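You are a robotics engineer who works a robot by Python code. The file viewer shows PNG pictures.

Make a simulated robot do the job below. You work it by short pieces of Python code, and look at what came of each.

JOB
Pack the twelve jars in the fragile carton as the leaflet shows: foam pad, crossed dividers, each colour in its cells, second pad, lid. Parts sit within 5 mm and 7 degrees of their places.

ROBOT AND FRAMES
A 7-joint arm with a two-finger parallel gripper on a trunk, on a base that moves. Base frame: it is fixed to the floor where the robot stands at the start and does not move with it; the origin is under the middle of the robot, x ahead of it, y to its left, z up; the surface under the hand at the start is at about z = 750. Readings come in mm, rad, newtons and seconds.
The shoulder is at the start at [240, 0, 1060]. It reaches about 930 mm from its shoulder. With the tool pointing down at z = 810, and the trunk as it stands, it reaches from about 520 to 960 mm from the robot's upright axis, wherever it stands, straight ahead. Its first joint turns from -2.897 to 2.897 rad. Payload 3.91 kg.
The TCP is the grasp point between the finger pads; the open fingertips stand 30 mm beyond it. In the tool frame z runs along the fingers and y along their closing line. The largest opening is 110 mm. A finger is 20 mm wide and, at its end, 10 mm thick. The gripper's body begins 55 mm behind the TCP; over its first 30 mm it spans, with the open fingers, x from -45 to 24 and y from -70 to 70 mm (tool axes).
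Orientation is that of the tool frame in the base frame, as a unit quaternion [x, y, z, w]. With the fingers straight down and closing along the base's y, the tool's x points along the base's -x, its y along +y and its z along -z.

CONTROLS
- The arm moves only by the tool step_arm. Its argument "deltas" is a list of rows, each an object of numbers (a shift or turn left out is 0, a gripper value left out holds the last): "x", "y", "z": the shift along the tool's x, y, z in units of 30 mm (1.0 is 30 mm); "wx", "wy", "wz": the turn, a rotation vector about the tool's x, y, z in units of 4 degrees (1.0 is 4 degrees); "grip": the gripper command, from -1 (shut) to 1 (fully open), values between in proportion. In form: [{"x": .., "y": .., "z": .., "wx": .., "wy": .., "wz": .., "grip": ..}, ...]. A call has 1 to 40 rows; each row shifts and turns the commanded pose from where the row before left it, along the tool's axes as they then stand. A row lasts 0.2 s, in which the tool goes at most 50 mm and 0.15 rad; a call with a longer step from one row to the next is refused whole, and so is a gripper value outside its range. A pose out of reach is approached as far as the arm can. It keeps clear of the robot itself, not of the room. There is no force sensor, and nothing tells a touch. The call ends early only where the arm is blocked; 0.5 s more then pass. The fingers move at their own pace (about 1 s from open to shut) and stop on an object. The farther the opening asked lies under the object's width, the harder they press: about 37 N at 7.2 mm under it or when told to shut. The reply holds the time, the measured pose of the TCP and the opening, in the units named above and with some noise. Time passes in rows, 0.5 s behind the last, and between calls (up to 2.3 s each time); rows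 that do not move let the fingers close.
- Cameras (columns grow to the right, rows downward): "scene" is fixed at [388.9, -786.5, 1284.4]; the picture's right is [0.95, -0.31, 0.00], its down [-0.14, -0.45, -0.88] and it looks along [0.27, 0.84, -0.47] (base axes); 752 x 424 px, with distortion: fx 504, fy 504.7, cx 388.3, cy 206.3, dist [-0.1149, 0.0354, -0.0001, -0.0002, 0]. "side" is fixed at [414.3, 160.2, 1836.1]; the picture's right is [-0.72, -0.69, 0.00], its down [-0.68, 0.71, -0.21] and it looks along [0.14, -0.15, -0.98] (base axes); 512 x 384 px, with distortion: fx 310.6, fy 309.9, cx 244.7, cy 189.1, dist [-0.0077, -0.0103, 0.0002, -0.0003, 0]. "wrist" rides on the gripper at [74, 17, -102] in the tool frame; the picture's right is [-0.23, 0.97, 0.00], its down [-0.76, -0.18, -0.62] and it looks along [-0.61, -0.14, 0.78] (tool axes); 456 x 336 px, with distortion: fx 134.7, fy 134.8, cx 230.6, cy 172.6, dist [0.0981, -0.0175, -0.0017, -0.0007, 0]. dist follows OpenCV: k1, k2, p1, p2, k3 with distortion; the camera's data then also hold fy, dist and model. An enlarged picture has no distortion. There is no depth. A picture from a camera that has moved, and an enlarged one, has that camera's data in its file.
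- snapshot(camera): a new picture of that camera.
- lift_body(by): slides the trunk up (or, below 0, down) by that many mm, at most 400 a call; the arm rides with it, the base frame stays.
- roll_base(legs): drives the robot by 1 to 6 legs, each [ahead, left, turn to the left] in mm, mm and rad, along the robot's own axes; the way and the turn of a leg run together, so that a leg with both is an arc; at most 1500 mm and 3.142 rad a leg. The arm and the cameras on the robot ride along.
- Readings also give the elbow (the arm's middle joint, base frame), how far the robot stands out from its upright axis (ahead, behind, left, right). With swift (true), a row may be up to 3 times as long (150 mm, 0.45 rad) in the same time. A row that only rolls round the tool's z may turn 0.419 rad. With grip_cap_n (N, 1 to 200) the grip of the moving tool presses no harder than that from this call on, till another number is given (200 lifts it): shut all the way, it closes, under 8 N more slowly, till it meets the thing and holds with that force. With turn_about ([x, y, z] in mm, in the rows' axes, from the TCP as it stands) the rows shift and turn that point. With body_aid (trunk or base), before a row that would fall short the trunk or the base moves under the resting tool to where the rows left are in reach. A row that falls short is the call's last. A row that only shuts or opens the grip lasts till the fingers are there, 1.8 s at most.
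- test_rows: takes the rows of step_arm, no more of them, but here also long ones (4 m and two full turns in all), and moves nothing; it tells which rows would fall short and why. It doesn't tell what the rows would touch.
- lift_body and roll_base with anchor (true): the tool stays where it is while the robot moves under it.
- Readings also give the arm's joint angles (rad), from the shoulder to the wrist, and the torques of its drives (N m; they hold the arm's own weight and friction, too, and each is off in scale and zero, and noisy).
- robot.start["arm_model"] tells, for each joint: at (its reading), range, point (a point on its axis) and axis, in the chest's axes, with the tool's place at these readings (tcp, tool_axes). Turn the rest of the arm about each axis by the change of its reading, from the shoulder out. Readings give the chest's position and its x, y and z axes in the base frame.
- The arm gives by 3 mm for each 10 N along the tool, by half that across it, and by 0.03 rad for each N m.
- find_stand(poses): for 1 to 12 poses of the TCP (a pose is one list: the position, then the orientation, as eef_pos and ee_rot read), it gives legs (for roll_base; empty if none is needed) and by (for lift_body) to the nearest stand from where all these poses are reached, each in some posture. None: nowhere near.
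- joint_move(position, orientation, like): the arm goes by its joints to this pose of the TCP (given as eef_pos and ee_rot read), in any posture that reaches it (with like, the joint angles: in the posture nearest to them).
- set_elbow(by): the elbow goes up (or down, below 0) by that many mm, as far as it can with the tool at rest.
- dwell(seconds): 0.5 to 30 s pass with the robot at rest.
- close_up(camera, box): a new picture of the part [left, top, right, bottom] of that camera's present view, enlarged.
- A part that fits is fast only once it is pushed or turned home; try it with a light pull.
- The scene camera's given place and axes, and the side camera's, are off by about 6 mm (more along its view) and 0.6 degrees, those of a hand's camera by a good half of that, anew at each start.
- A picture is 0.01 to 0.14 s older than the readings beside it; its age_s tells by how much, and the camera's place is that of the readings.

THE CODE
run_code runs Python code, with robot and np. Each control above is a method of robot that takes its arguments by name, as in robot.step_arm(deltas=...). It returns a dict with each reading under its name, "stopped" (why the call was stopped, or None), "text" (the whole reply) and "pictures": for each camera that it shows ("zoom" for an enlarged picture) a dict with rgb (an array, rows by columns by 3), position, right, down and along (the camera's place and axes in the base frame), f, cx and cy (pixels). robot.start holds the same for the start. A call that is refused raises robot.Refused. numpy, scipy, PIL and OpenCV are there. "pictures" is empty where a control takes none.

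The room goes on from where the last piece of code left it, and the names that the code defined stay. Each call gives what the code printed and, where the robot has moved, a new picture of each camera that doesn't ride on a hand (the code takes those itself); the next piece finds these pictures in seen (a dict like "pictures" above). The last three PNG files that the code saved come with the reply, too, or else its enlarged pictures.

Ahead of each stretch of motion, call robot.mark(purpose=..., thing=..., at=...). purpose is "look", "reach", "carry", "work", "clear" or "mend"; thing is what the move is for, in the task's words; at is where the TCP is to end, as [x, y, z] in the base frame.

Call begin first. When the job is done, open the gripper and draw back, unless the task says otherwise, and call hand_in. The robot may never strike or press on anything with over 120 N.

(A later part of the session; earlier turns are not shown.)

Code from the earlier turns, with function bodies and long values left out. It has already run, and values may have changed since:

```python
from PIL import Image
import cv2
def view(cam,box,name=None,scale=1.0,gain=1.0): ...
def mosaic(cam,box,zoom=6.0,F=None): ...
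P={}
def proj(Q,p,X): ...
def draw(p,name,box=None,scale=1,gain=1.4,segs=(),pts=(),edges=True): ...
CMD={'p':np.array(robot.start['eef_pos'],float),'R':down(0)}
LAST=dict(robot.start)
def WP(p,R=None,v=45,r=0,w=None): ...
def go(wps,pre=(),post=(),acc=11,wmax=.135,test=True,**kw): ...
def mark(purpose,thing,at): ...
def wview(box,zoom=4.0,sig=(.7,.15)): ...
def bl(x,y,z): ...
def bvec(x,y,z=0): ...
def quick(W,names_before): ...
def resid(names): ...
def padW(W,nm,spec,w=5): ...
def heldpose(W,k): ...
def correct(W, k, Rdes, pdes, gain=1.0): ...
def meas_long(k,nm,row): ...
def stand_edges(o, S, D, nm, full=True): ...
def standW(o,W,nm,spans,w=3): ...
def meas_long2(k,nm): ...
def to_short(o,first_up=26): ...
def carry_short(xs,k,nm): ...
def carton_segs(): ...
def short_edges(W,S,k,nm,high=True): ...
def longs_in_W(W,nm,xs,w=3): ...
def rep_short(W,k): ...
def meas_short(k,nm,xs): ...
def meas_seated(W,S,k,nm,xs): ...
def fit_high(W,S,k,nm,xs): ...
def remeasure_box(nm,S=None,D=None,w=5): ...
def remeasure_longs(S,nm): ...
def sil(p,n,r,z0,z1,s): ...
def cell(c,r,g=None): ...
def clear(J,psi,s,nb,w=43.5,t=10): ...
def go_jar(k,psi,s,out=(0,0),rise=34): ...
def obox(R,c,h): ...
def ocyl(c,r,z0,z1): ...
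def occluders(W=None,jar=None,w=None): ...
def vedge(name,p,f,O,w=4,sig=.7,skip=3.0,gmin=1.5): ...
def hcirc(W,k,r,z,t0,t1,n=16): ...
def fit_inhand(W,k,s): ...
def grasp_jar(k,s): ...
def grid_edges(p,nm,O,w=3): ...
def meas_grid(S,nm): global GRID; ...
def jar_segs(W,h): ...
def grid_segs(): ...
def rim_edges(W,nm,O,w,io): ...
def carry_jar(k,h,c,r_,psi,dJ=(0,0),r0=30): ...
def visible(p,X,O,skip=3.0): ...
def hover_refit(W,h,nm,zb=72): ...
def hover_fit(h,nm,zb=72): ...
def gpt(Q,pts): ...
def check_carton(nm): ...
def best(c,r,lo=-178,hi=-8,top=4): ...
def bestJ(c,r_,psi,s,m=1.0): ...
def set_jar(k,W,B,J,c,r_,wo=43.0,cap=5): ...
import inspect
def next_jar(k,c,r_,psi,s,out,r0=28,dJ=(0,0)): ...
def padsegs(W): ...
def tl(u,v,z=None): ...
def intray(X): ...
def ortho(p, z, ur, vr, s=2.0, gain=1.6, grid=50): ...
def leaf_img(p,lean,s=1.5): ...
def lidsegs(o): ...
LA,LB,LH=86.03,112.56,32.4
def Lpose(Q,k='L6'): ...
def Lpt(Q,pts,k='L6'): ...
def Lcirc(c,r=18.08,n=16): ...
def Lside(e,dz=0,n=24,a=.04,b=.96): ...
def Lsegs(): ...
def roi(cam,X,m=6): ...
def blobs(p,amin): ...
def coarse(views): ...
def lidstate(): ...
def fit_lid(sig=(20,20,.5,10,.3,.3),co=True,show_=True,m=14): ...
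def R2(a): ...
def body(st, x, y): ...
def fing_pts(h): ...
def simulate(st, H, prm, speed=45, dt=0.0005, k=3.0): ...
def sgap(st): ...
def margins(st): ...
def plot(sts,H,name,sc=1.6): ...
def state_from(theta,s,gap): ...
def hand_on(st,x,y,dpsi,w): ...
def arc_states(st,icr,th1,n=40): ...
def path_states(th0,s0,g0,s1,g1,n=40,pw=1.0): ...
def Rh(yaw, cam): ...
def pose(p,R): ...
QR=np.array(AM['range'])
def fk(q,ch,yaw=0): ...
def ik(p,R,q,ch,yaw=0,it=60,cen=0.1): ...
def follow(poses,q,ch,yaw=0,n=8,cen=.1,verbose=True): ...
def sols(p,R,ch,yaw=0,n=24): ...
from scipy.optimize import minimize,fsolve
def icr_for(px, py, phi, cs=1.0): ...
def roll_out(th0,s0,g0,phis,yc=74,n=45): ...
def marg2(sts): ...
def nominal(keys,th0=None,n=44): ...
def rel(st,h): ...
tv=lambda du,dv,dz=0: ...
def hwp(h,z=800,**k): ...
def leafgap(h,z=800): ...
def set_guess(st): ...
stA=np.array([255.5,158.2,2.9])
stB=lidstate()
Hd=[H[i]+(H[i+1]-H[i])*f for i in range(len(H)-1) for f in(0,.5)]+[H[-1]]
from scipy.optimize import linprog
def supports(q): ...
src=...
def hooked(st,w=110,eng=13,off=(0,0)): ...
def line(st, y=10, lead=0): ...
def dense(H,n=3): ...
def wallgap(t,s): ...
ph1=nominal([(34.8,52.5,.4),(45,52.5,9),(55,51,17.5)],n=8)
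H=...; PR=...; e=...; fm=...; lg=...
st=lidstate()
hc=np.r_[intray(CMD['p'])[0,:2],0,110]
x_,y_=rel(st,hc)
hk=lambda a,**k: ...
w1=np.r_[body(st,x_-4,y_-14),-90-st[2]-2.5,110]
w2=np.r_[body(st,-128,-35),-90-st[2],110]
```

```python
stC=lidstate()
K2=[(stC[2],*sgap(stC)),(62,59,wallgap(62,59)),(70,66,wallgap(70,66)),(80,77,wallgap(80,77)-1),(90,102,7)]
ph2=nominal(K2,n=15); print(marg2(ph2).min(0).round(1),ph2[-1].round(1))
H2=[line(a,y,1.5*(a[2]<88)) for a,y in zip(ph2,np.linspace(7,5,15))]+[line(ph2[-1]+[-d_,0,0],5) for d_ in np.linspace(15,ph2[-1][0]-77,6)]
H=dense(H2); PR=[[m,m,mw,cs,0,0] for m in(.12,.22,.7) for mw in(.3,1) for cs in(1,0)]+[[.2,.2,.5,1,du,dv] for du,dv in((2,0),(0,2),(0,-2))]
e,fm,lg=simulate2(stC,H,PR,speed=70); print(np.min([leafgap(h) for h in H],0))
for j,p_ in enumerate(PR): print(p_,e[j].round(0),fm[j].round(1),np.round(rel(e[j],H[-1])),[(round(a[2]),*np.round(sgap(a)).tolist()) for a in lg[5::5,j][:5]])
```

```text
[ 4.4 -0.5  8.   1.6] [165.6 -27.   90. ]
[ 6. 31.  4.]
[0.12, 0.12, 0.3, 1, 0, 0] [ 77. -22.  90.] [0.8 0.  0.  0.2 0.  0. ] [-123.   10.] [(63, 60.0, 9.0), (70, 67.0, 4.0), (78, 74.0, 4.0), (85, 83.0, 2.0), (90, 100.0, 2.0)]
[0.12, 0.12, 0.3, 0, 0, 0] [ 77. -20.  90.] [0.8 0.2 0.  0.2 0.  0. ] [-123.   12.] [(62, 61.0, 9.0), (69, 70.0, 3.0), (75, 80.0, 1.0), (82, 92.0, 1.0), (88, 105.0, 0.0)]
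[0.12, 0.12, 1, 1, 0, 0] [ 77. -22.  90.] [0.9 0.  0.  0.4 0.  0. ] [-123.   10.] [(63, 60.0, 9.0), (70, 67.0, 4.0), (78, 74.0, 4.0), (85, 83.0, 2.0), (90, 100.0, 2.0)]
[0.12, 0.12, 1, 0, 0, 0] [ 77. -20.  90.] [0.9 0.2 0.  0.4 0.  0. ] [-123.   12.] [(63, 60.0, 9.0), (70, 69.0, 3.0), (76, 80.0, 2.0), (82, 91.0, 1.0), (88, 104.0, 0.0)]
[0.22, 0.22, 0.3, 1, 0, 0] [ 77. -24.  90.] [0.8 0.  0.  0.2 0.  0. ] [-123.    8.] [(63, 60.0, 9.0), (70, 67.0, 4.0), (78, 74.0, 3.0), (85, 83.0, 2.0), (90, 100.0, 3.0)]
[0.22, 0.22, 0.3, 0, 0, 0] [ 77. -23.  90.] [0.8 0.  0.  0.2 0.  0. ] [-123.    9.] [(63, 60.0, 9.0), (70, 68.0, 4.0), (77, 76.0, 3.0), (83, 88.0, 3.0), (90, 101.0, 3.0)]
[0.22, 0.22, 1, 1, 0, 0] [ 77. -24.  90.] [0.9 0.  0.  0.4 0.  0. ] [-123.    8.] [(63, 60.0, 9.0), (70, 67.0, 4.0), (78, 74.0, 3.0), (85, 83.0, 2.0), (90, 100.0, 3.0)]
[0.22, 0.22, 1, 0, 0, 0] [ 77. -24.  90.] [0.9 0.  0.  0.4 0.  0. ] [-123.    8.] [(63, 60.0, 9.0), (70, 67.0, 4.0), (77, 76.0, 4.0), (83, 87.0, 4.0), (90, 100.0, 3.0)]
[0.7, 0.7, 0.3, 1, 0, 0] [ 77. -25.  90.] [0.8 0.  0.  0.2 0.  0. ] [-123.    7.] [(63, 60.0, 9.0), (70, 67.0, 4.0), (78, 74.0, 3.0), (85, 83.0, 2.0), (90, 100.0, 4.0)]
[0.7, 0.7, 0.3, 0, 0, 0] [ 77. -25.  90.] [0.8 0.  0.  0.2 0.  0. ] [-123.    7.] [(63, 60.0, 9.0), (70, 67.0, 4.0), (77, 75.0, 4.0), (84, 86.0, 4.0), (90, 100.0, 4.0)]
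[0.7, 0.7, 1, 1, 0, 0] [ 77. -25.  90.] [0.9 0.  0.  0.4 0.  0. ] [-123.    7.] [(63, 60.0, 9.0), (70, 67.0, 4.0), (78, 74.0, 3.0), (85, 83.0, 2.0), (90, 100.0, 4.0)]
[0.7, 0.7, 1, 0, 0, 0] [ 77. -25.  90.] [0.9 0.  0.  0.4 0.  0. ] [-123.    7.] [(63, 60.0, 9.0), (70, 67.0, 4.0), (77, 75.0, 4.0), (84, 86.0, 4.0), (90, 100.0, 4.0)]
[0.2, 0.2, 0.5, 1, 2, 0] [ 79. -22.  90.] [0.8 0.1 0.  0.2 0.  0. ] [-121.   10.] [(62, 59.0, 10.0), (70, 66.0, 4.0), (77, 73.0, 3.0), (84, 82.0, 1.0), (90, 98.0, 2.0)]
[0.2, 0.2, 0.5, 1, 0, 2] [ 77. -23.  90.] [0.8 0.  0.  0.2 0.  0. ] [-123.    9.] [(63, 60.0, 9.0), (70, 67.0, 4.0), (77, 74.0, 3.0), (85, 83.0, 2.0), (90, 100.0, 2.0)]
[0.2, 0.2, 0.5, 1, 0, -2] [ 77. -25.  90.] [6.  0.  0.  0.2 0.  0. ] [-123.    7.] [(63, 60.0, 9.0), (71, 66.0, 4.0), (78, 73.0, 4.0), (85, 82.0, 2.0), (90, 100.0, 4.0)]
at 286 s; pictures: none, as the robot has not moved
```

```python
ys=np.interp(np.arange(15),[0,3,14],[2,6,5]); H2=[line(a,y,1.5*(a[2]<88)) for a,y in zip(ph2,ys)]
mark('work','lid',tl(*H2[6][:2],802))
w1=np.r_[body(stC,-128,-36),-90-stC[2],110]; w2=np.r_[body(stC,-128.5,-2),-90-stC[2]-1.5,110]
print([leafgap(h,802) for h in (w2,H2[0],H2[1],H2[2])])
go([hwp(w1,802,v=10,r=4),hwp(w2,802,v=16,r=4),hwp(H2[0],802,v=7)]+[hwp(h,802,v=12) for h in H2[1:7]])
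set_guess(ph2[6]); P['L6'][2]-=1; S1,S2=fit_lid(sig=(20,20,2,10,2,2)); print('plan',ph2[6].round(1),np.round(sgap(ph2[6]),1),'now',np.round(sgap(lidstate()),1),margins(lidstate()).round(1))
print('hand on lid',np.round(rel(lidstate(),intray(LAST['eef_pos'])[0]),1),np.round(rel(ph2[6],H2[6]),1))
```

```text
[(np.float64(8.0), np.float64(33.0), np.float64(7.0)), (np.float64(9.0), np.float64(34.0), np.float64(7.0)), (np.float64(11.0), np.float64(39.0), np.float64(12.0)), (np.float64(14.0), np.float64(44.0), np.float64(17.0))]
11 rows
t 288.1 pos [828.1, -98.4, 803.1] err [ 0.3 -0.9  1.1] rot err [ 0.03 -0.23  0.18] w 109.6 stopped None
  q [0.866, 1.527, -1.649, 1.393, -1.599, 1.48, 0.309] tau [-0.06, 18.6, 8.34, 0.43, -0.12, -0.15, 0.07] elbow [497.8, -250.5, 1038.7] chest [140.2, 0.5, 1057.1]
coarse (23, np.float64(0.33))
sc 244 0.25 | sd 286 0.12 | L6 [ 706.86 -122.58  790.81  -76.42    3.22   -0.36] sd [0.04 0.05 0.05 0.04 0.06 0.04] state u,v,theta [230.7  -3.7  70.6]
plan [229.5  -3.2  70.1] [66.1  4.4] now [64.4  4.9] [  4.9 108.6   0.   49.6]
hand on lid [-123.5    5. ] [-124.3    6. ]
at 288 s; pictures: scene, side, b.png, c.png
```

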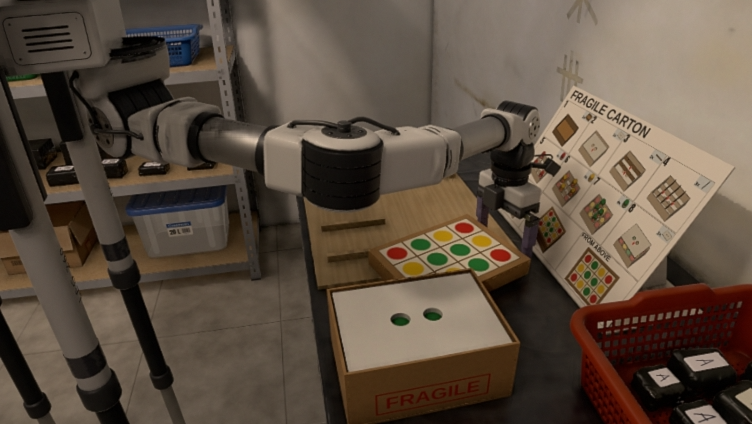

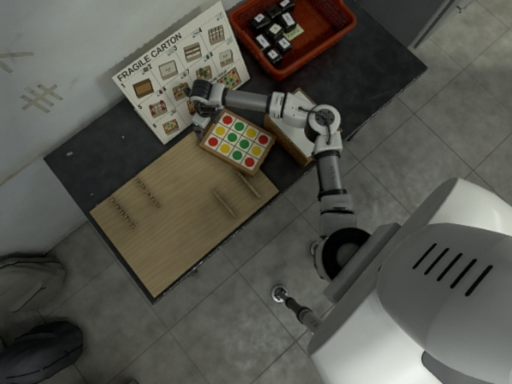

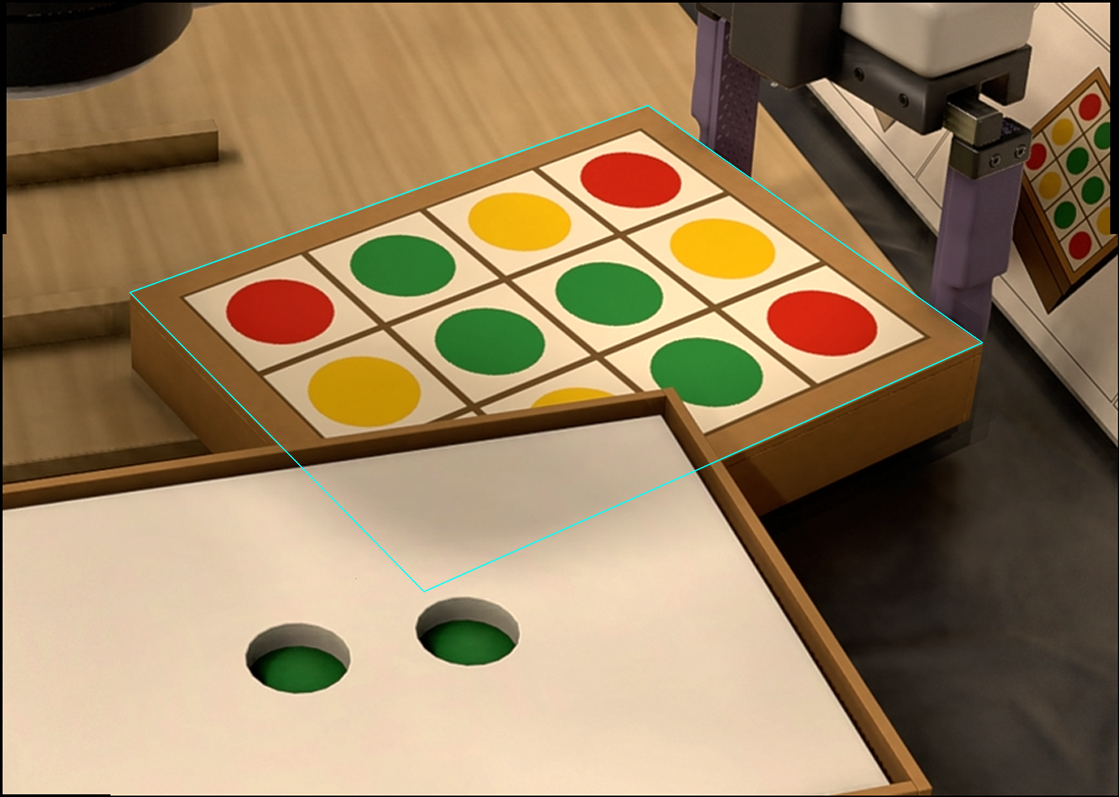

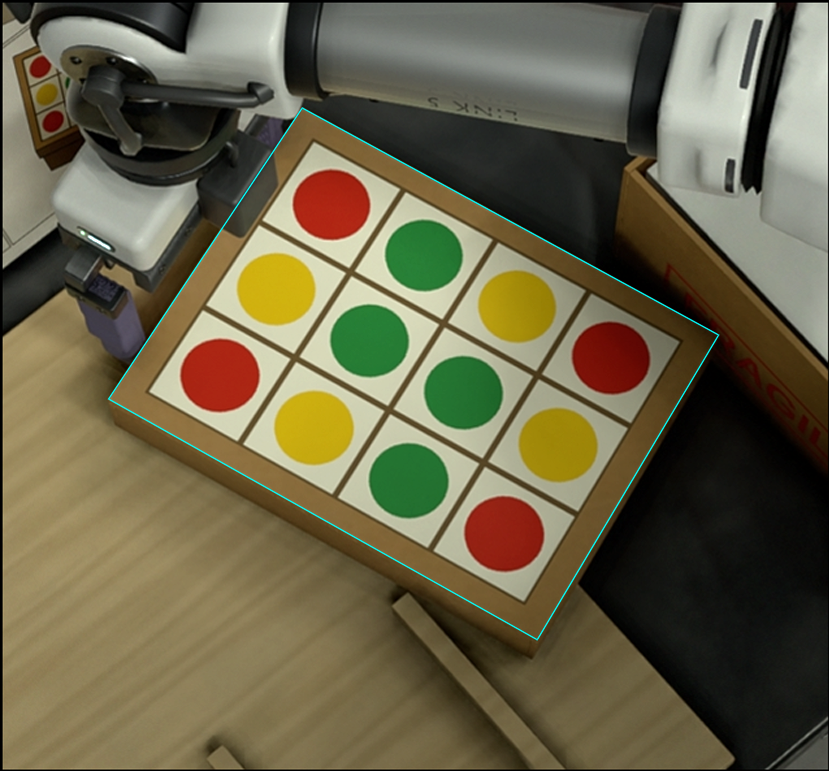

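```python
stE=np.array([77.,ph2[-1][1],90]); hE=line(stE,5); mark('work','lid',tl(*hE[:2],802))
go([hwp(h,802,v=15) for h in H2[7:]]+[hwp(hE,802,v=17)])
set_guess(stE); P['L6'][2]-=2; S1,S2=fit_lid(sig=(20,20,3,10,3,3)); print('now',margins(lidstate()).round(1))
print(intray(Lsegs()[1][:4]).round(1))
W=wview([0,0,456,240],2.2); draw(W,'a.png',scale=1.2,gain=1.6)
```

```text
13 rows
t 291.1 pos [673.9, -148.1, 801.7] err [ 0.9 -0.5 -0.3] rot err [-0.11  0.12 -0.12] w 109.6 stopped None
  q [1.306, 1.539, -1.681, 1.955, -1.641, 1.482, 0.756] tau [-0.4, 14.71, 8.81, 0.28, 0.03, 0.05, -0.04] elbow [367.6, -337.7, 1045.0] chest [140.2, 0.5, 1056.9]
coarse (23, np.float64(0.7))
sc 219 0.21 | sd 276 0.15 | L6 [ 551.72 -131.39  787.83  -95.88    2.75   -1.23] sd [0.04 0.05 0.05 0.03 0.06 0.05] state u,v,theta [ 77.2 -28.3  90. ]
now [  8.2 118.2   7.9 225.2]
[[ 190.3 -112.7  753. ]
 [ -34.8 -112.5  749.3]
 [ -34.8   59.4  757.9]
 [ 190.3   59.2  761.6]]
at 291 s; pictures: scene, side, b.png, c.png, a.png
```

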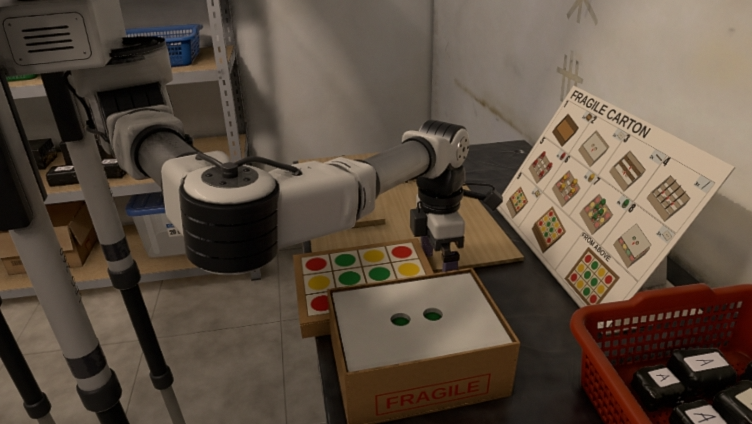

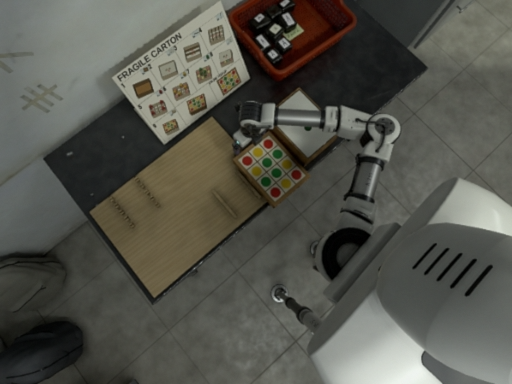

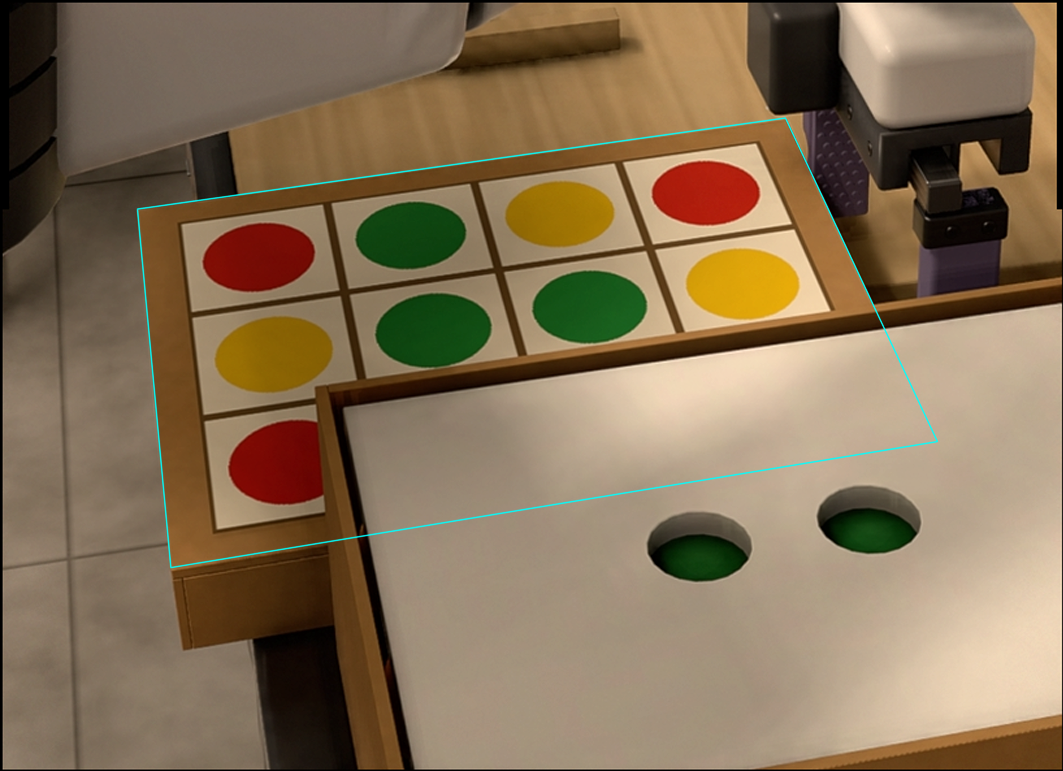

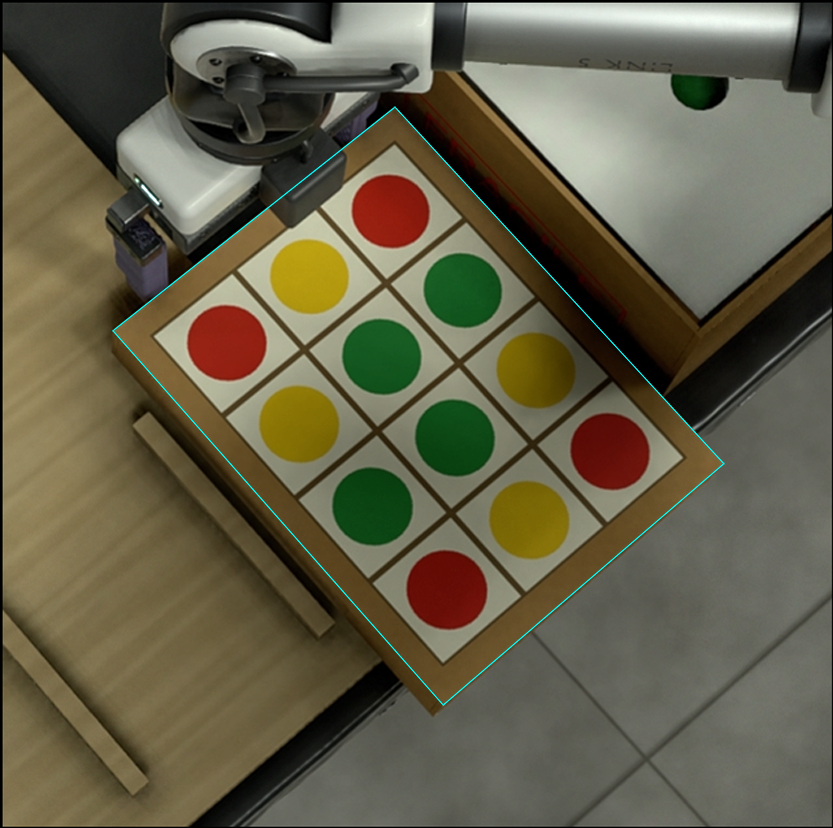

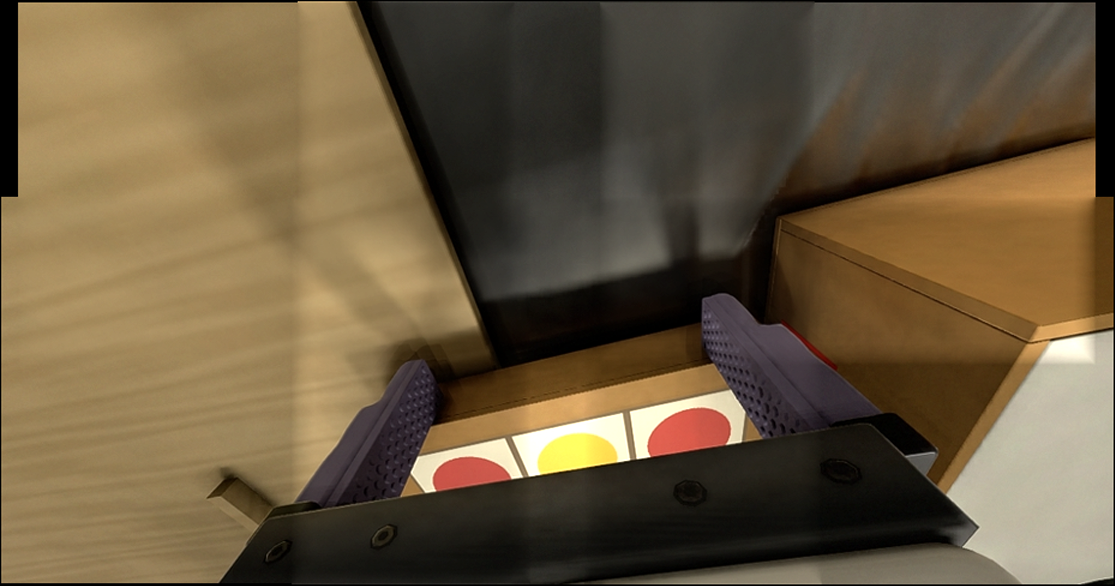

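```python
def rows_for(poses,start=None,n=4):
    p,R=(start or (CMD['p'],CMD['R'])); rows=[]
    for p1,R1 in poses:
        w=cv2.Rodrigues(R1@R.T)[0].ravel(); pa,Ra=p,R
        for f in np.linspace(0,1,n+1)[1:]:
            pn,Rn=pa+(p1-pa)*f,cv2.Rodrigues(w*f)[0]@Ra; d=R.T@(pn-p)/30; ww=np.degrees(cv2.Rodrigues(R.T@Rn)[0].ravel())/4
            rows.append(dict(zip(('x','y','z','wx','wy','wz'),map(float,(*d,*ww))))); p,R=pn,Rn
    return rows
for back,left,up in((250,-100,50),(300,-100,0),(300,-100,60),(350,-100,0),(350,-100,60),(350,0,0),(400,-100,0),(400,-100,60),(450,-100,0)):
    sh=np.array([back,-left,-up]); Rg=Rh(-5.8,-1)
    ps=[(np.array([674,-40,950.]),CMD['R']),(tl(-90,-27,860)+sh,Rg),(tl(-90,-27,770)+sh,Rg),(tl(-60,-27,770)+sh,Rg),(tl(-60,-27,880)+sh,Rg),(bl(-139,0,870)+sh,Rg),(bl(-139,0,831)+sh,Rg),(bl(-170,0,831)+sh,Rg),(bl(-170,0,900)+sh,Rg)]
    print(back,left,up,robot.test_rows(deltas=rows_for(ps))['text'][:330].replace('\n',' | '))
S=view('scene',[295,305,335,345],None,1.0)
c=np.array([LA,-LB,0]); 
draw(S,'a.png',scale=2.2,gain=2.0,edges=False,pts=[Lpt(P,[c+[0,a,-b] for a in(0,3) for b in(0,3,32.4)])])
```

```text
250 -100 50 would fall short: row 7, 8, 9, 10, 11, 12, 13, 14, 15, 16, 17, 18, 19, 20, 21, 22, 23, 24, 25, 26, 27, 28, 29, 30, 31, 32, 33, 34, 35, 36 (row 7: joint 4 at its end (1 is at the shoulder); short by 26.0 mm and 0.367 rad; another posture of the arm reaches the last pose; with body_aid the robot looks for a place from which the ro
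300 -100 0 would fall short: row 8, 9, 10, 11, 12, 13, 14, 15, 16, 17, 18, 19, 20, 21 (row 8: joint 3, 4, 5 at its end (1 is at the shoulder); short by 18.0 mm and 0.401 rad; another posture of the arm reaches the last pose; with body_aid the robot looks for a place from which the rows are in reach)
300 -100 60 would fall short: row 8, 9, 10, 11, 12, 13, 14, 15, 16, 17, 18, 19, 20, 21, 22, 23, 24, 25, 26, 27, 28, 29, 30, 31, 32, 33, 34, 35, 36 (row 8: joint 3, 5 at its end (1 is at the shoulder); short by 30.0 mm and 0.401 rad; another posture of the arm reaches the last pose; with body_aid the robot looks for a place from which the ro
350 -100 0 would fall short: row 8, 9, 10, 11, 12, 13, 14, 15, 16, 17, 18, 19, 20, 21 (row 8: joint 5 at its end (1 is at the shoulder); short by 23.0 mm and 0.419 rad; another posture of the arm reaches the last pose; with body_aid the robot looks for a place from which the rows are in reach)
350 -100 60 would fall short: row 8, 9, 10, 11, 12, 13, 14, 15, 16, 17, 18, 19, 20, 21 (row 8: joint 3, 5 at its end (1 is at the shoulder); short by 31.0 mm and 0.401 rad; another posture of the arm reaches the last pose; with body_aid the robot looks for a place from which the rows are in reach)
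350 0 0 every row is in reach
400 -100 0 would fall short: row 8, 9, 10, 11 (row 8: joint 5 at its end (1 is at the shoulder); short by 31.0 mm and 0.436 rad; another posture of the arm reaches the last pose; with body_aid the robot looks for a place from which the rows are in reach)
400 -100 60 would fall short: row 8, 9, 10, 11, 12, 13, 14, 15, 16, 17, 18, 19, 20, 21 (row 8: joint 5 at its end (1 is at the shoulder); short by 39.0 mm and 0.419 rad; another posture of the arm reaches the last pose; with body_aid the robot looks for a place from which the rows are in reach)
450 -100 0 would fall short: row 8, 9, 10, 11, 12, 13, 14, 15, 16, 17, 18, 19, 20 (row 8: joint 5 at its end (1 is at the shoulder); short by 44.0 mm and 0.489 rad; another posture of the arm reaches the last pose; with body_aid the robot looks for a place from which the rows are in reach)
at 291 s; pictures: scene, side, a.png
```

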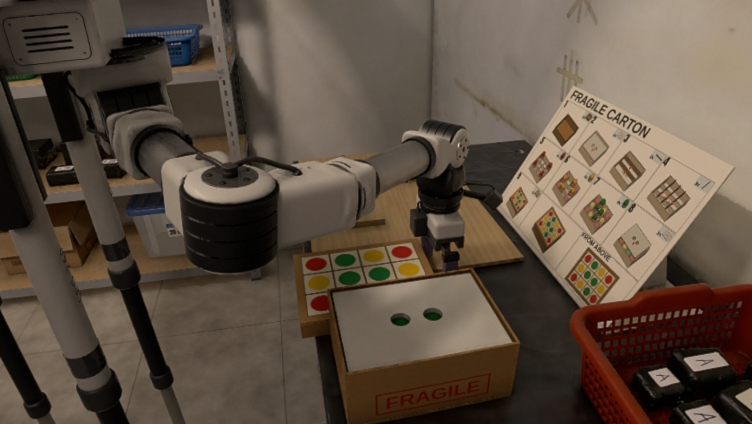

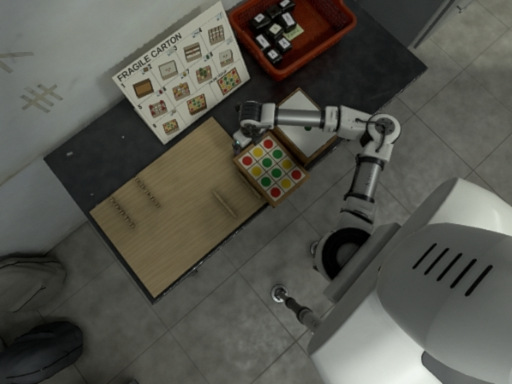

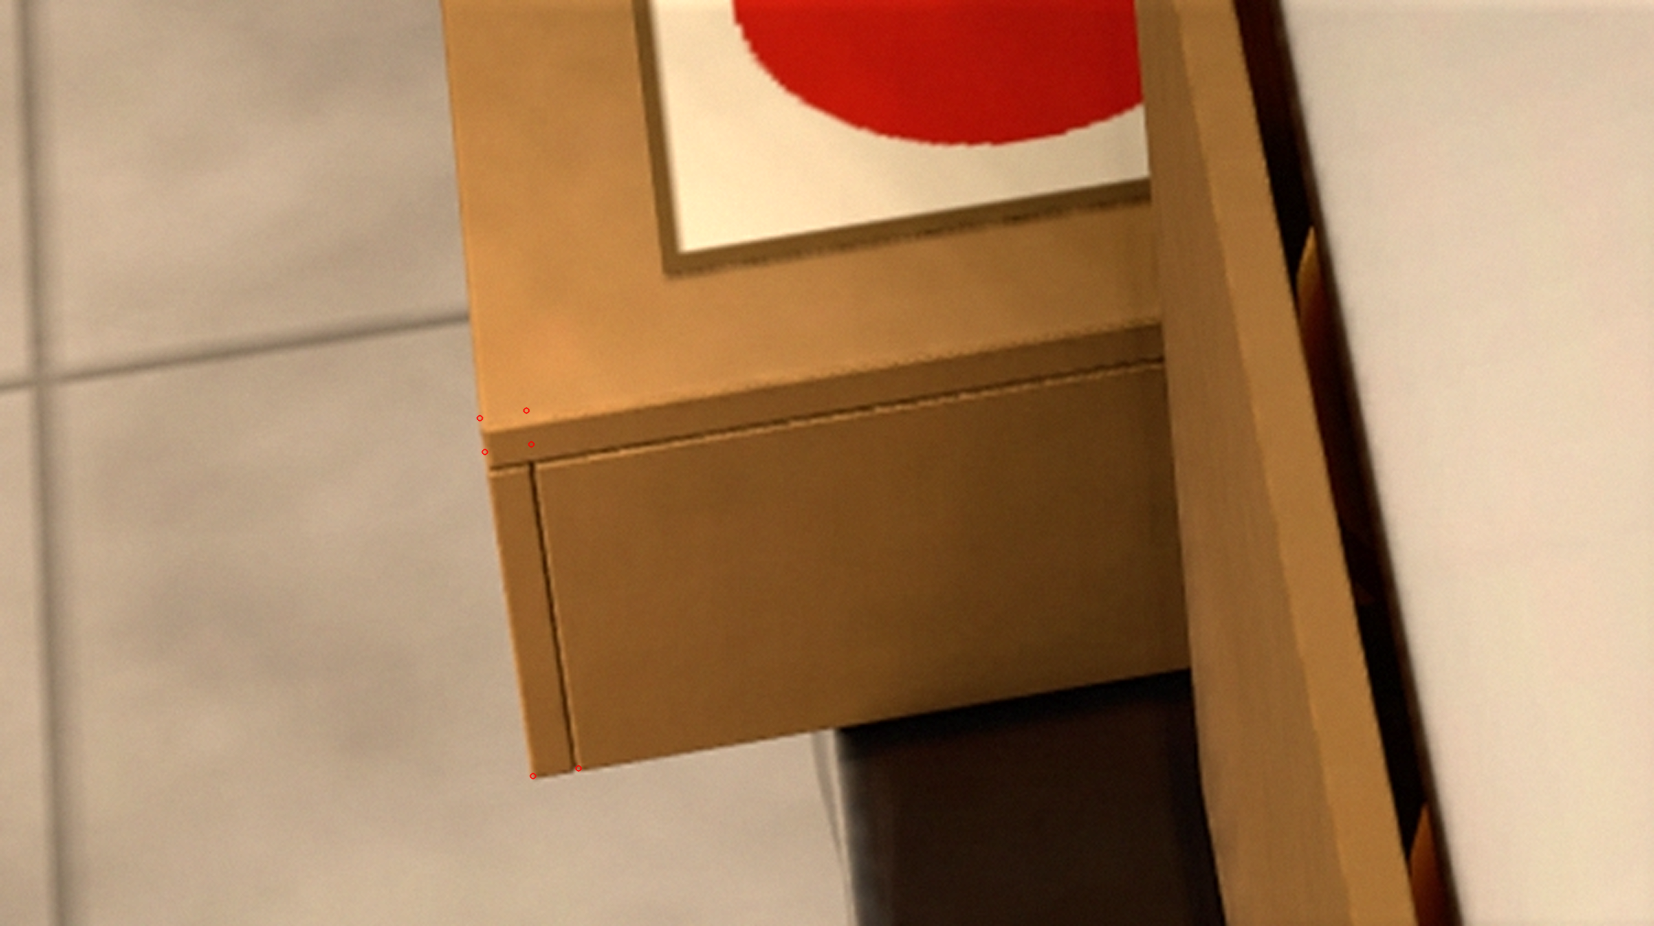

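```python
def ik2(p,R,q,ch,q2,yaw=0):
    q=np.array(q,float)
    for k in range(80):
        p1,R1,ps,ax=fk(q,ch,yaw); e=np.r_[(p-p1)/300,cv2.Rodrigues(R@R1.T)[0].ravel(),q2-q[1]]; Jm=np.vstack([np.cross(ax,p1-ps).T/300,ax.T,np.eye(7)[1]])
        dq=np.linalg.solve(Jm.T@Jm+1e-3*np.eye(7),Jm.T@e); q=q+dq*min(1,.3/max(np.abs(dq).max(),1e-9))
    return q,np.linalg.norm(e),ps
for back,left,up in((300,-100,-60),(350,-100,-60),(350,-100,0),(400,-100,0),(400,-150,-60),(350,-200,-60),(400,-50,-60)):
    ch=[140-back,left,1057+up]; print('stand',back,left,up)
    for q2 in(1.0,1.25,1.5):
        q=np.array([1.4,q2,-2.2,1.9,-1.0,-1.0,0.4]); row=[]
        for p in(tl(-90,-27,770),tl(-60,-27,880),bl(-139,0,870),bl(-139,0,831)):
            q,e,ps=ik2(p,Rh(-5.6,-1),q,ch,q2); row.append((q.round(2).tolist(),np.minimum(q-QR[:,0],QR[:,1]-q).min().round(2).item(),(ps[3]).round(0).tolist(),round(float(e),2)))
        print('  ',row[0][:3],'| up',row[1][1],'|',row[2][0],row[2][1])
```

```text
stand 300 -100 -60
   ([1.54, 1.0, -2.24, 2.38, -0.83, -1.13, -0.04], 0.18, [-24.0, -390.0, 784.0]) | up 0.07 | [1.83, 1.0, -1.73, 2.28, -0.14, -0.58, -0.47] 0.28
   ([1.32, 1.25, -2.27, 2.38, -0.78, -1.36, 0.2], 0.18, [50.0, -417.0, 862.0]) | up 0.07 | [1.77, 1.25, -1.83, 2.28, -0.37, -0.65, -0.04] 0.28
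   ([1.09, 1.5, -2.36, 2.38, -0.67, -1.59, 0.45], 0.18, [129.0, -404.0, 947.0]) | up 0.07 | [1.69, 1.5, -1.93, 2.28, -0.53, -0.76, 0.32] 0.28
stand 350 -100 -60
   ([1.41, 1.0, -2.1, 2.26, -0.75, -1.11, -0.02], 0.3, [-32.0, -384.0, 787.0]) | up 0.21 | [1.66, 1.0, -1.65, 2.15, -0.15, -0.59, -0.45] 0.42
   ([1.23, 1.25, -2.16, 2.26, -0.69, -1.3, 0.22], 0.3, [28.0, -407.0, 865.0]) | up 0.21 | [1.62, 1.25, -1.77, 2.15, -0.35, -0.66, -0.03] 0.42
   ([1.04, 1.5, -2.27, 2.26, -0.59, -1.49, 0.47], 0.29, [94.0, -395.0, 949.0]) | up 0.21 | [1.55, 1.5, -1.9, 2.15, -0.49, -0.76, 0.34] 0.42
stand 350 -100 0
   ([1.37, 1.0, -2.21, 2.13, -0.89, -1.12, 0.15], 0.35, [-25.0, -380.0, 845.0]) | up 0.29 | [1.68, 1.0, -1.8, 2.07, -0.44, -0.53, -0.19] 0.5
   ([1.15, 1.25, -2.29, 2.13, -0.79, -1.36, 0.38], 0.27, [51.0, -394.0, 921.0]) | up 0.29 | [1.6, 1.25, -1.92, 2.07, -0.62, -0.67, 0.21] 0.5
   ([0.89, 1.5, -2.44, 2.13, -0.62, -1.59, 0.65], 0.13, [132.0, -364.0, 1005.0]) | up 0.29 | [1.49, 1.5, -2.06, 2.07, -0.69, -0.83, 0.53] 0.5
stand 400 -100 0
   ([1.25, 1.0, -2.09, 2.01, -0.82, -1.07, 0.17], 0.47, [-39.0, -369.0, 848.0]) | up 0.44 | [1.52, 1.0, -1.7, 1.93, -0.43, -0.52, -0.17] 0.64
   ([1.07, 1.25, -2.2, 2.01, -0.72, -1.28, 0.4], 0.36, [25.0, -381.0, 924.0]) | up 0.44 | [1.46, 1.25, -1.86, 1.93, -0.59, -0.65, 0.23] 0.64
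   ([0.85, 1.5, -2.37, 2.01, -0.56, -1.48, 0.67], 0.19, [94.0, -353.0, 1006.0]) | up 0.44 | [1.36, 1.5, -2.02, 1.93, -0.65, -0.81, 0.56] 0.54
stand 400 -150 -60
   ([1.13, 1.0, -1.97, 2.12, -0.68, -1.21, -0.0], 0.45, [-4.0, -403.0, 791.0]) | up 0.38 | [1.43, 1.0, -1.59, 2.06, -0.23, -0.71, -0.37] 0.51
   ([1.0, 1.25, -2.07, 2.12, -0.59, -1.37, 0.23], 0.45, [49.0, -415.0, 868.0]) | up 0.38 | [1.4, 1.25, -1.73, 2.06, -0.35, -0.78, -0.02] 0.51
   ([0.83, 1.5, -2.2, 2.12, -0.46, -1.52, 0.49], 0.36, [101.0, -396.0, 951.0]) | up 0.38 | [1.34, 1.5, -1.88, 2.06, -0.41, -0.88, 0.31] 0.51
stand 350 -200 -60
   ([1.03, 1.0, -2.05, 2.22, -0.73, -1.42, -0.01], 0.35, [68.0, -436.0, 789.0]) | up 0.26 | [1.48, 1.0, -1.71, 2.25, -0.32, -0.87, -0.33] 0.31
   ([0.87, 1.25, -2.13, 2.22, -0.6, -1.6, 0.21], 0.35, [129.0, -438.0, 866.0]) | up 0.26 | [1.43, 1.25, -1.81, 2.25, -0.38, -0.96, -0.03] 0.31
   ([0.69, 1.5, -2.25, 2.22, -0.41, -1.75, 0.48], 0.26, [183.0, -407.0, 950.0]) | up 0.26 | [1.35, 1.5, -1.92, 2.25, -0.41, -1.06, 0.26] 0.31
stand 400 -50 -60
   ([1.42, 1.0, -1.97, 2.12, -0.68, -0.92, -0.01], 0.44, [-84.0, -338.0, 791.0]) | up 0.37 | [1.54, 1.0, -1.51, 1.92, -0.02, -0.46, -0.55] 0.64
   ([1.29, 1.25, -2.07, 2.12, -0.66, -1.09, 0.25], 0.44, [-37.0, -365.0, 867.0]) | up 0.37 | [1.54, 1.25, -1.69, 1.92, -0.33, -0.5, -0.01] 0.64
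   ([1.13, 1.5, -2.2, 2.12, -0.6, -1.27, 0.51], 0.36, [19.0, -361.0, 951.0]) | up 0.37 | [1.48, 1.5, -1.86, 1.92, -0.53, -0.61, 0.43] 0.64
at 291 s; pictures: none, as the robot has not moved
```

```python
p0=CMD['p'].copy(); T=np.array([672,-70,950.]); mark('clear','lid',T)
go([WP(p0+tv(4,0,4),CMD['R'],v=9),WP(p0+tv(7,3,60),r=25,v=25),WP(T,v=40,w=60)])
Wb=wview([0,0,456,240],2.2)
foot=[np.c_[c[0]+345*np.cos(np.linspace(0,6.3,60)),c[1]+345*np.sin(np.linspace(0,6.3,60)),np.zeros(60)] for c in((0,0),(-400,-100))]
draw(Wb,'a.png',scale=1.3,gain=1.7,segs=foot)
draw(Wb,'b.png',box=[330,280,700,470],scale=3.5,gain=2.2,segs=foot)
```

```text
9 rows
t 293.3 pos [673.4, -70.4, 951.6] err [ 1.4 -0.4  1.6] rot err [-0.23  0.01 -0.12] w 61.4 stopped None
  q [1.175, 1.733, -1.407, 1.99, -1.356, 1.656, 0.942] tau [0.25, 14.52, 8.53, -1.29, -0.14, -0.13, -0.03] elbow [406.8, -312.7, 1119.0] chest [140.9, 1.1, 1056.1]
at 293 s; pictures: scene, side, a.png, b.png
```

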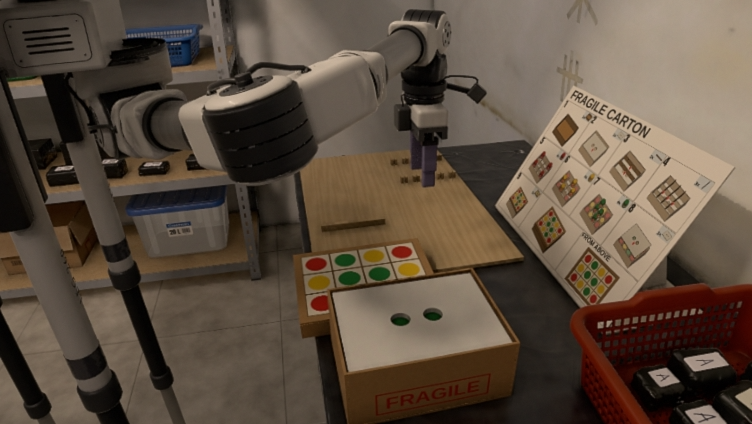

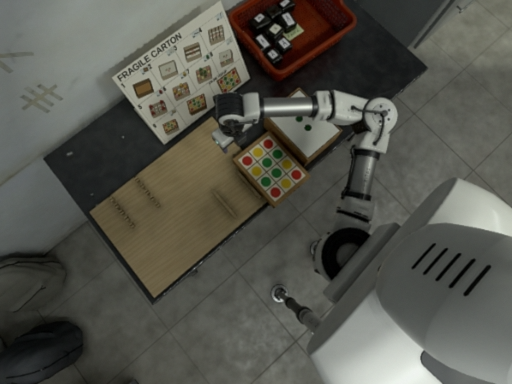

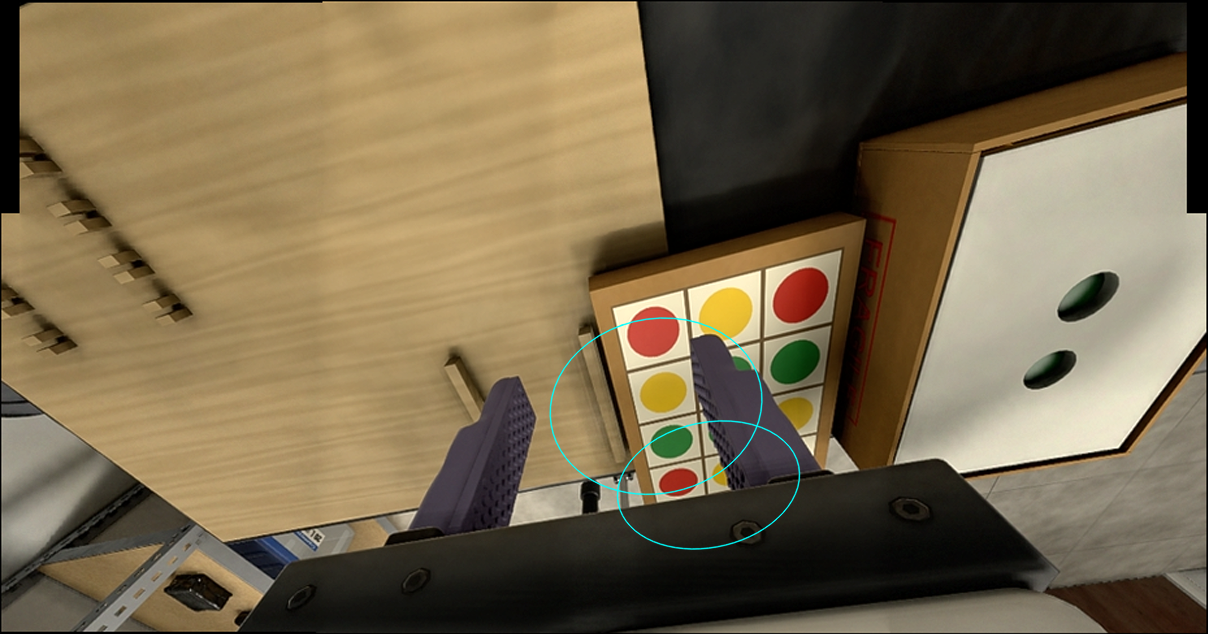

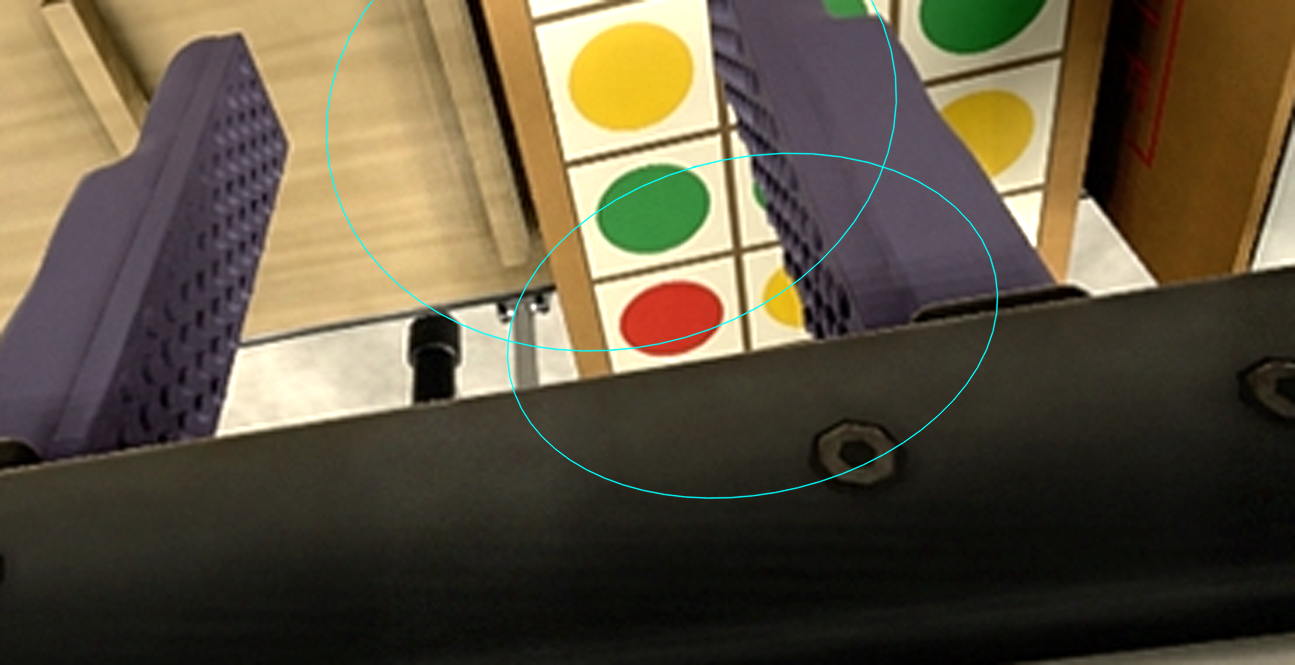

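```python
def floor_img(p,s=.22):
    xs=np.arange(1200,-2400,-1/s); ys=np.arange(1800,-2600,-1/s); xx,yy=np.meshgrid(xs,ys,indexing='ij'); X=np.c_[xx.ravel(),yy.ravel(),np.zeros(xx.size)]
    px=proj(P,p,X).astype(np.float32); px[(X-np.array(p['position']))@np.array(p['along'])<50]=-9; px=px.reshape(*xx.shape,2)
    im=np.clip(cv2.remap(p['rgb'],px[...,0],px[...,1],cv2.INTER_LINEAR)*1.6,0,255).astype(np.uint8)
    for c in((0,0),(-400,-100)): cv2.circle(im,(int((1800-c[1])*s),int((1200-c[0])*s)),int(345*s),(0,255,255),1)
    return im
Sd=view('side',[0,0,512,384]); Wf=mosaic('wrist',[0,0,456,336],2.2); Sc=view('scene',[0,0,752,424])
Image.fromarray(floor_img(Sd)).save('a.png'); Image.fromarray(np.maximum(floor_img(Wf),0)).save('b.png'); Image.fromarray(floor_img(Sc)).save('c.png')
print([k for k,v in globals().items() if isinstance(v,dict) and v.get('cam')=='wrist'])
```

```text
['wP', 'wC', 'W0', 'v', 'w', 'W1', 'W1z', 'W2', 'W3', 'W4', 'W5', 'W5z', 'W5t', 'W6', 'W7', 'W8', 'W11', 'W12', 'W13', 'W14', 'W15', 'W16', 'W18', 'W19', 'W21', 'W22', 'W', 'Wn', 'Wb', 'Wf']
at 293 s; pictures: a.png, b.png, c.png
```

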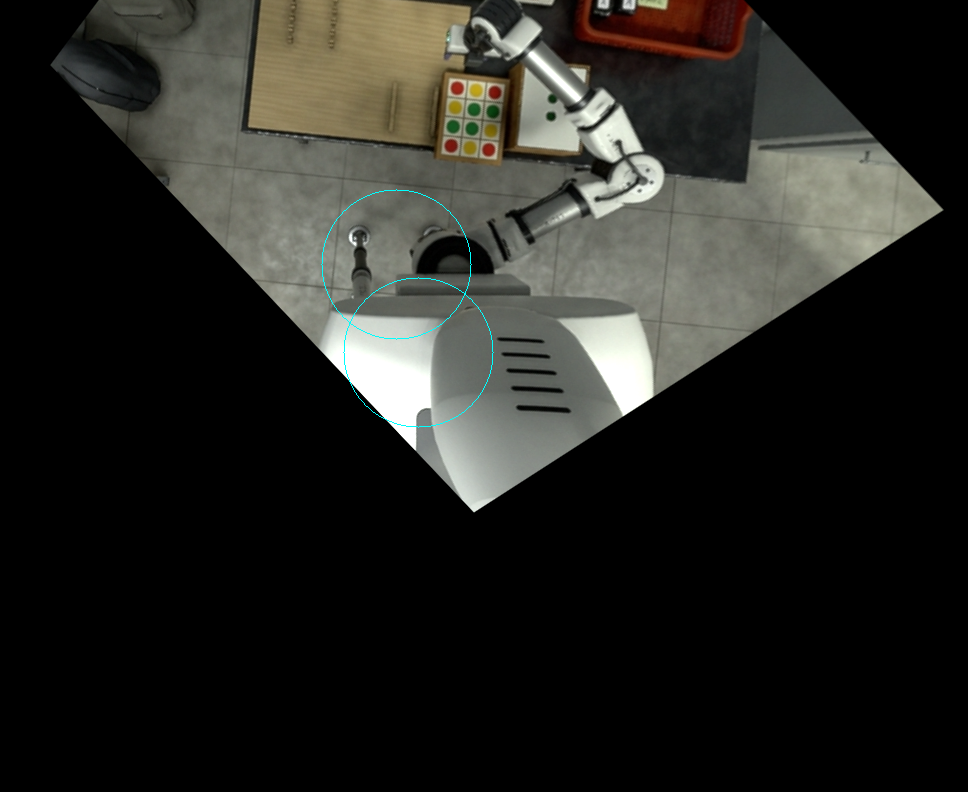

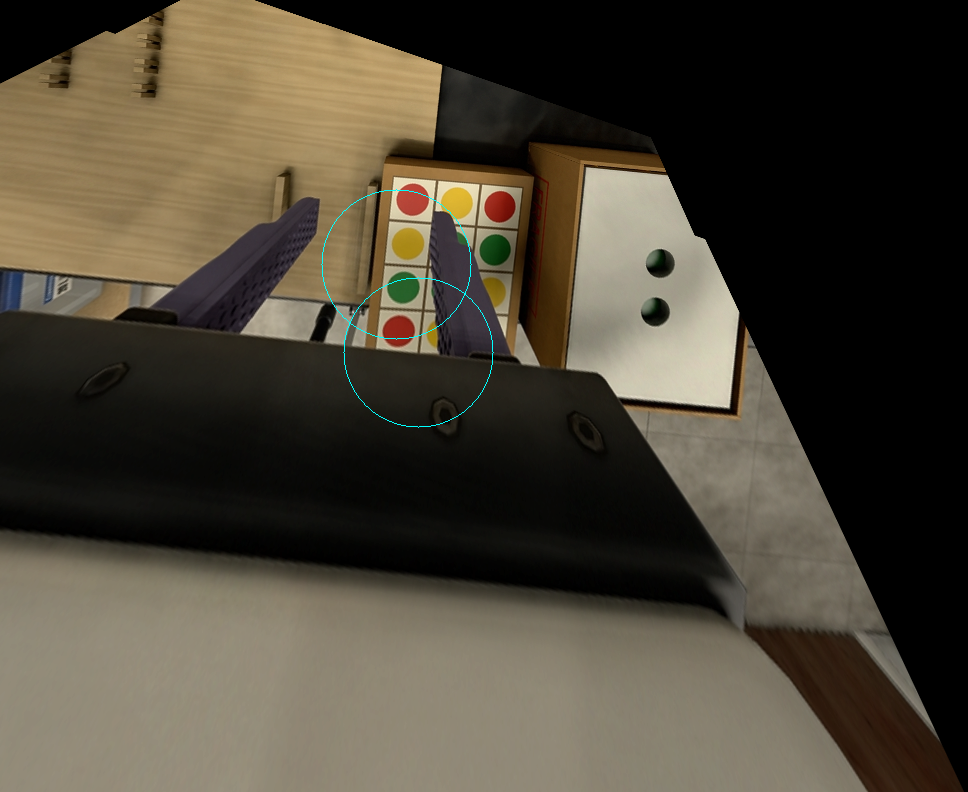

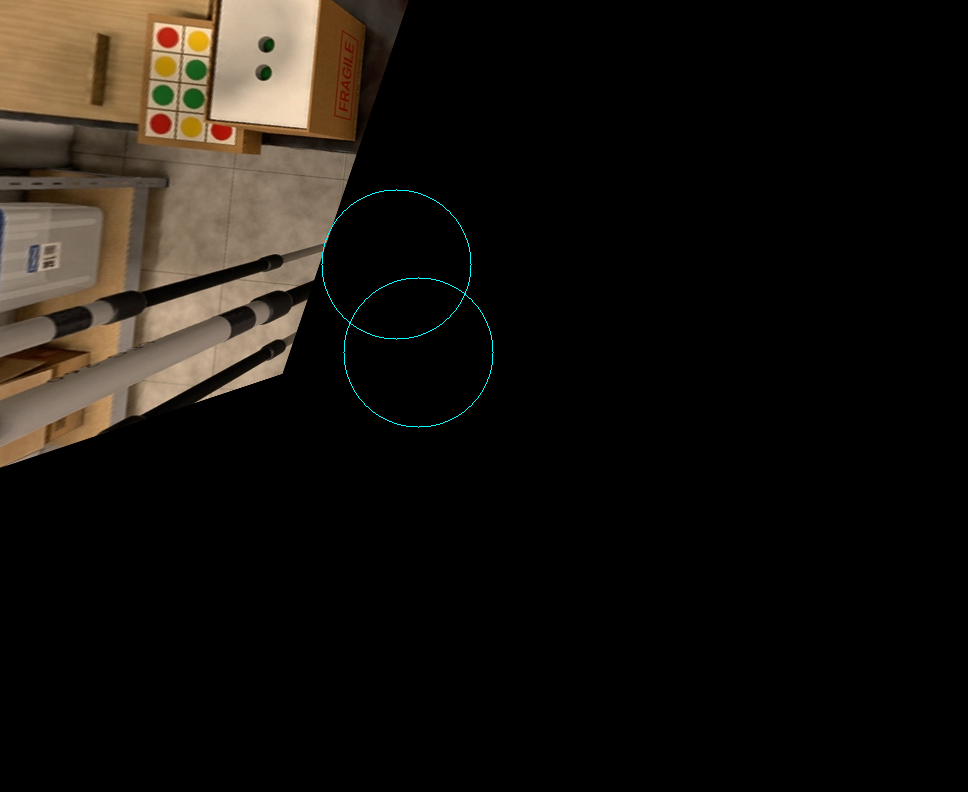

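```python
Xq=np.array([[x,y,0] for x in(-400,-550,-700) for y in(-350,-100,150)]); good=[]
for k in ['wP','wC','W0','W1','W1z','W2','W3','W4','W5','W5z','W5t','W6','W7','W8','W11','W12','W13','W14','W15','W16','W18','W19','W21','W22']:
    p=globals()[k]
    try:
        u=proj(P,p,Xq); h,w_=p['rgb'].shape[:2]; ok=(u[:,0]>0)&(u[:,0]<w_)&(u[:,1]>0)&(u[:,1]<h)&((Xq-np.array(p['position']))@np.array(p['along'])>0)
        if ok.sum(): good.append((int(ok.sum()),k,np.round(p['position']).tolist()))
    except Exception as e: print(k,e)
good.sort(reverse=True); print(good)
for (n_,k,_),nm in zip(good[:3],'abc'): Image.fromarray(floor_img(globals()[k],.3)[150:800,250:950]).save(nm+'.png')
```

```text
[(9, 'W5', [873.0, 357.0, 951.0]), (7, 'W3', [597.0, -241.0, 986.0]), (6, 'W4', [595.0, -238.0, 886.0]), (6, 'W21', [544.0, -235.0, 1015.0]), (5, 'W22', [541.0, -234.0, 924.0]), (5, 'W18', [649.0, -242.0, 1015.0]), (5, 'W15', [595.0, -239.0, 974.0]), (5, 'W14', [596.0, -240.0, 1014.0]), (4, 'W19', [649.0, -243.0, 925.0]), (4, 'W16', [596.0, -239.0, 924.0])]
at 293 s; pictures: a.png, b.png, c.png
```

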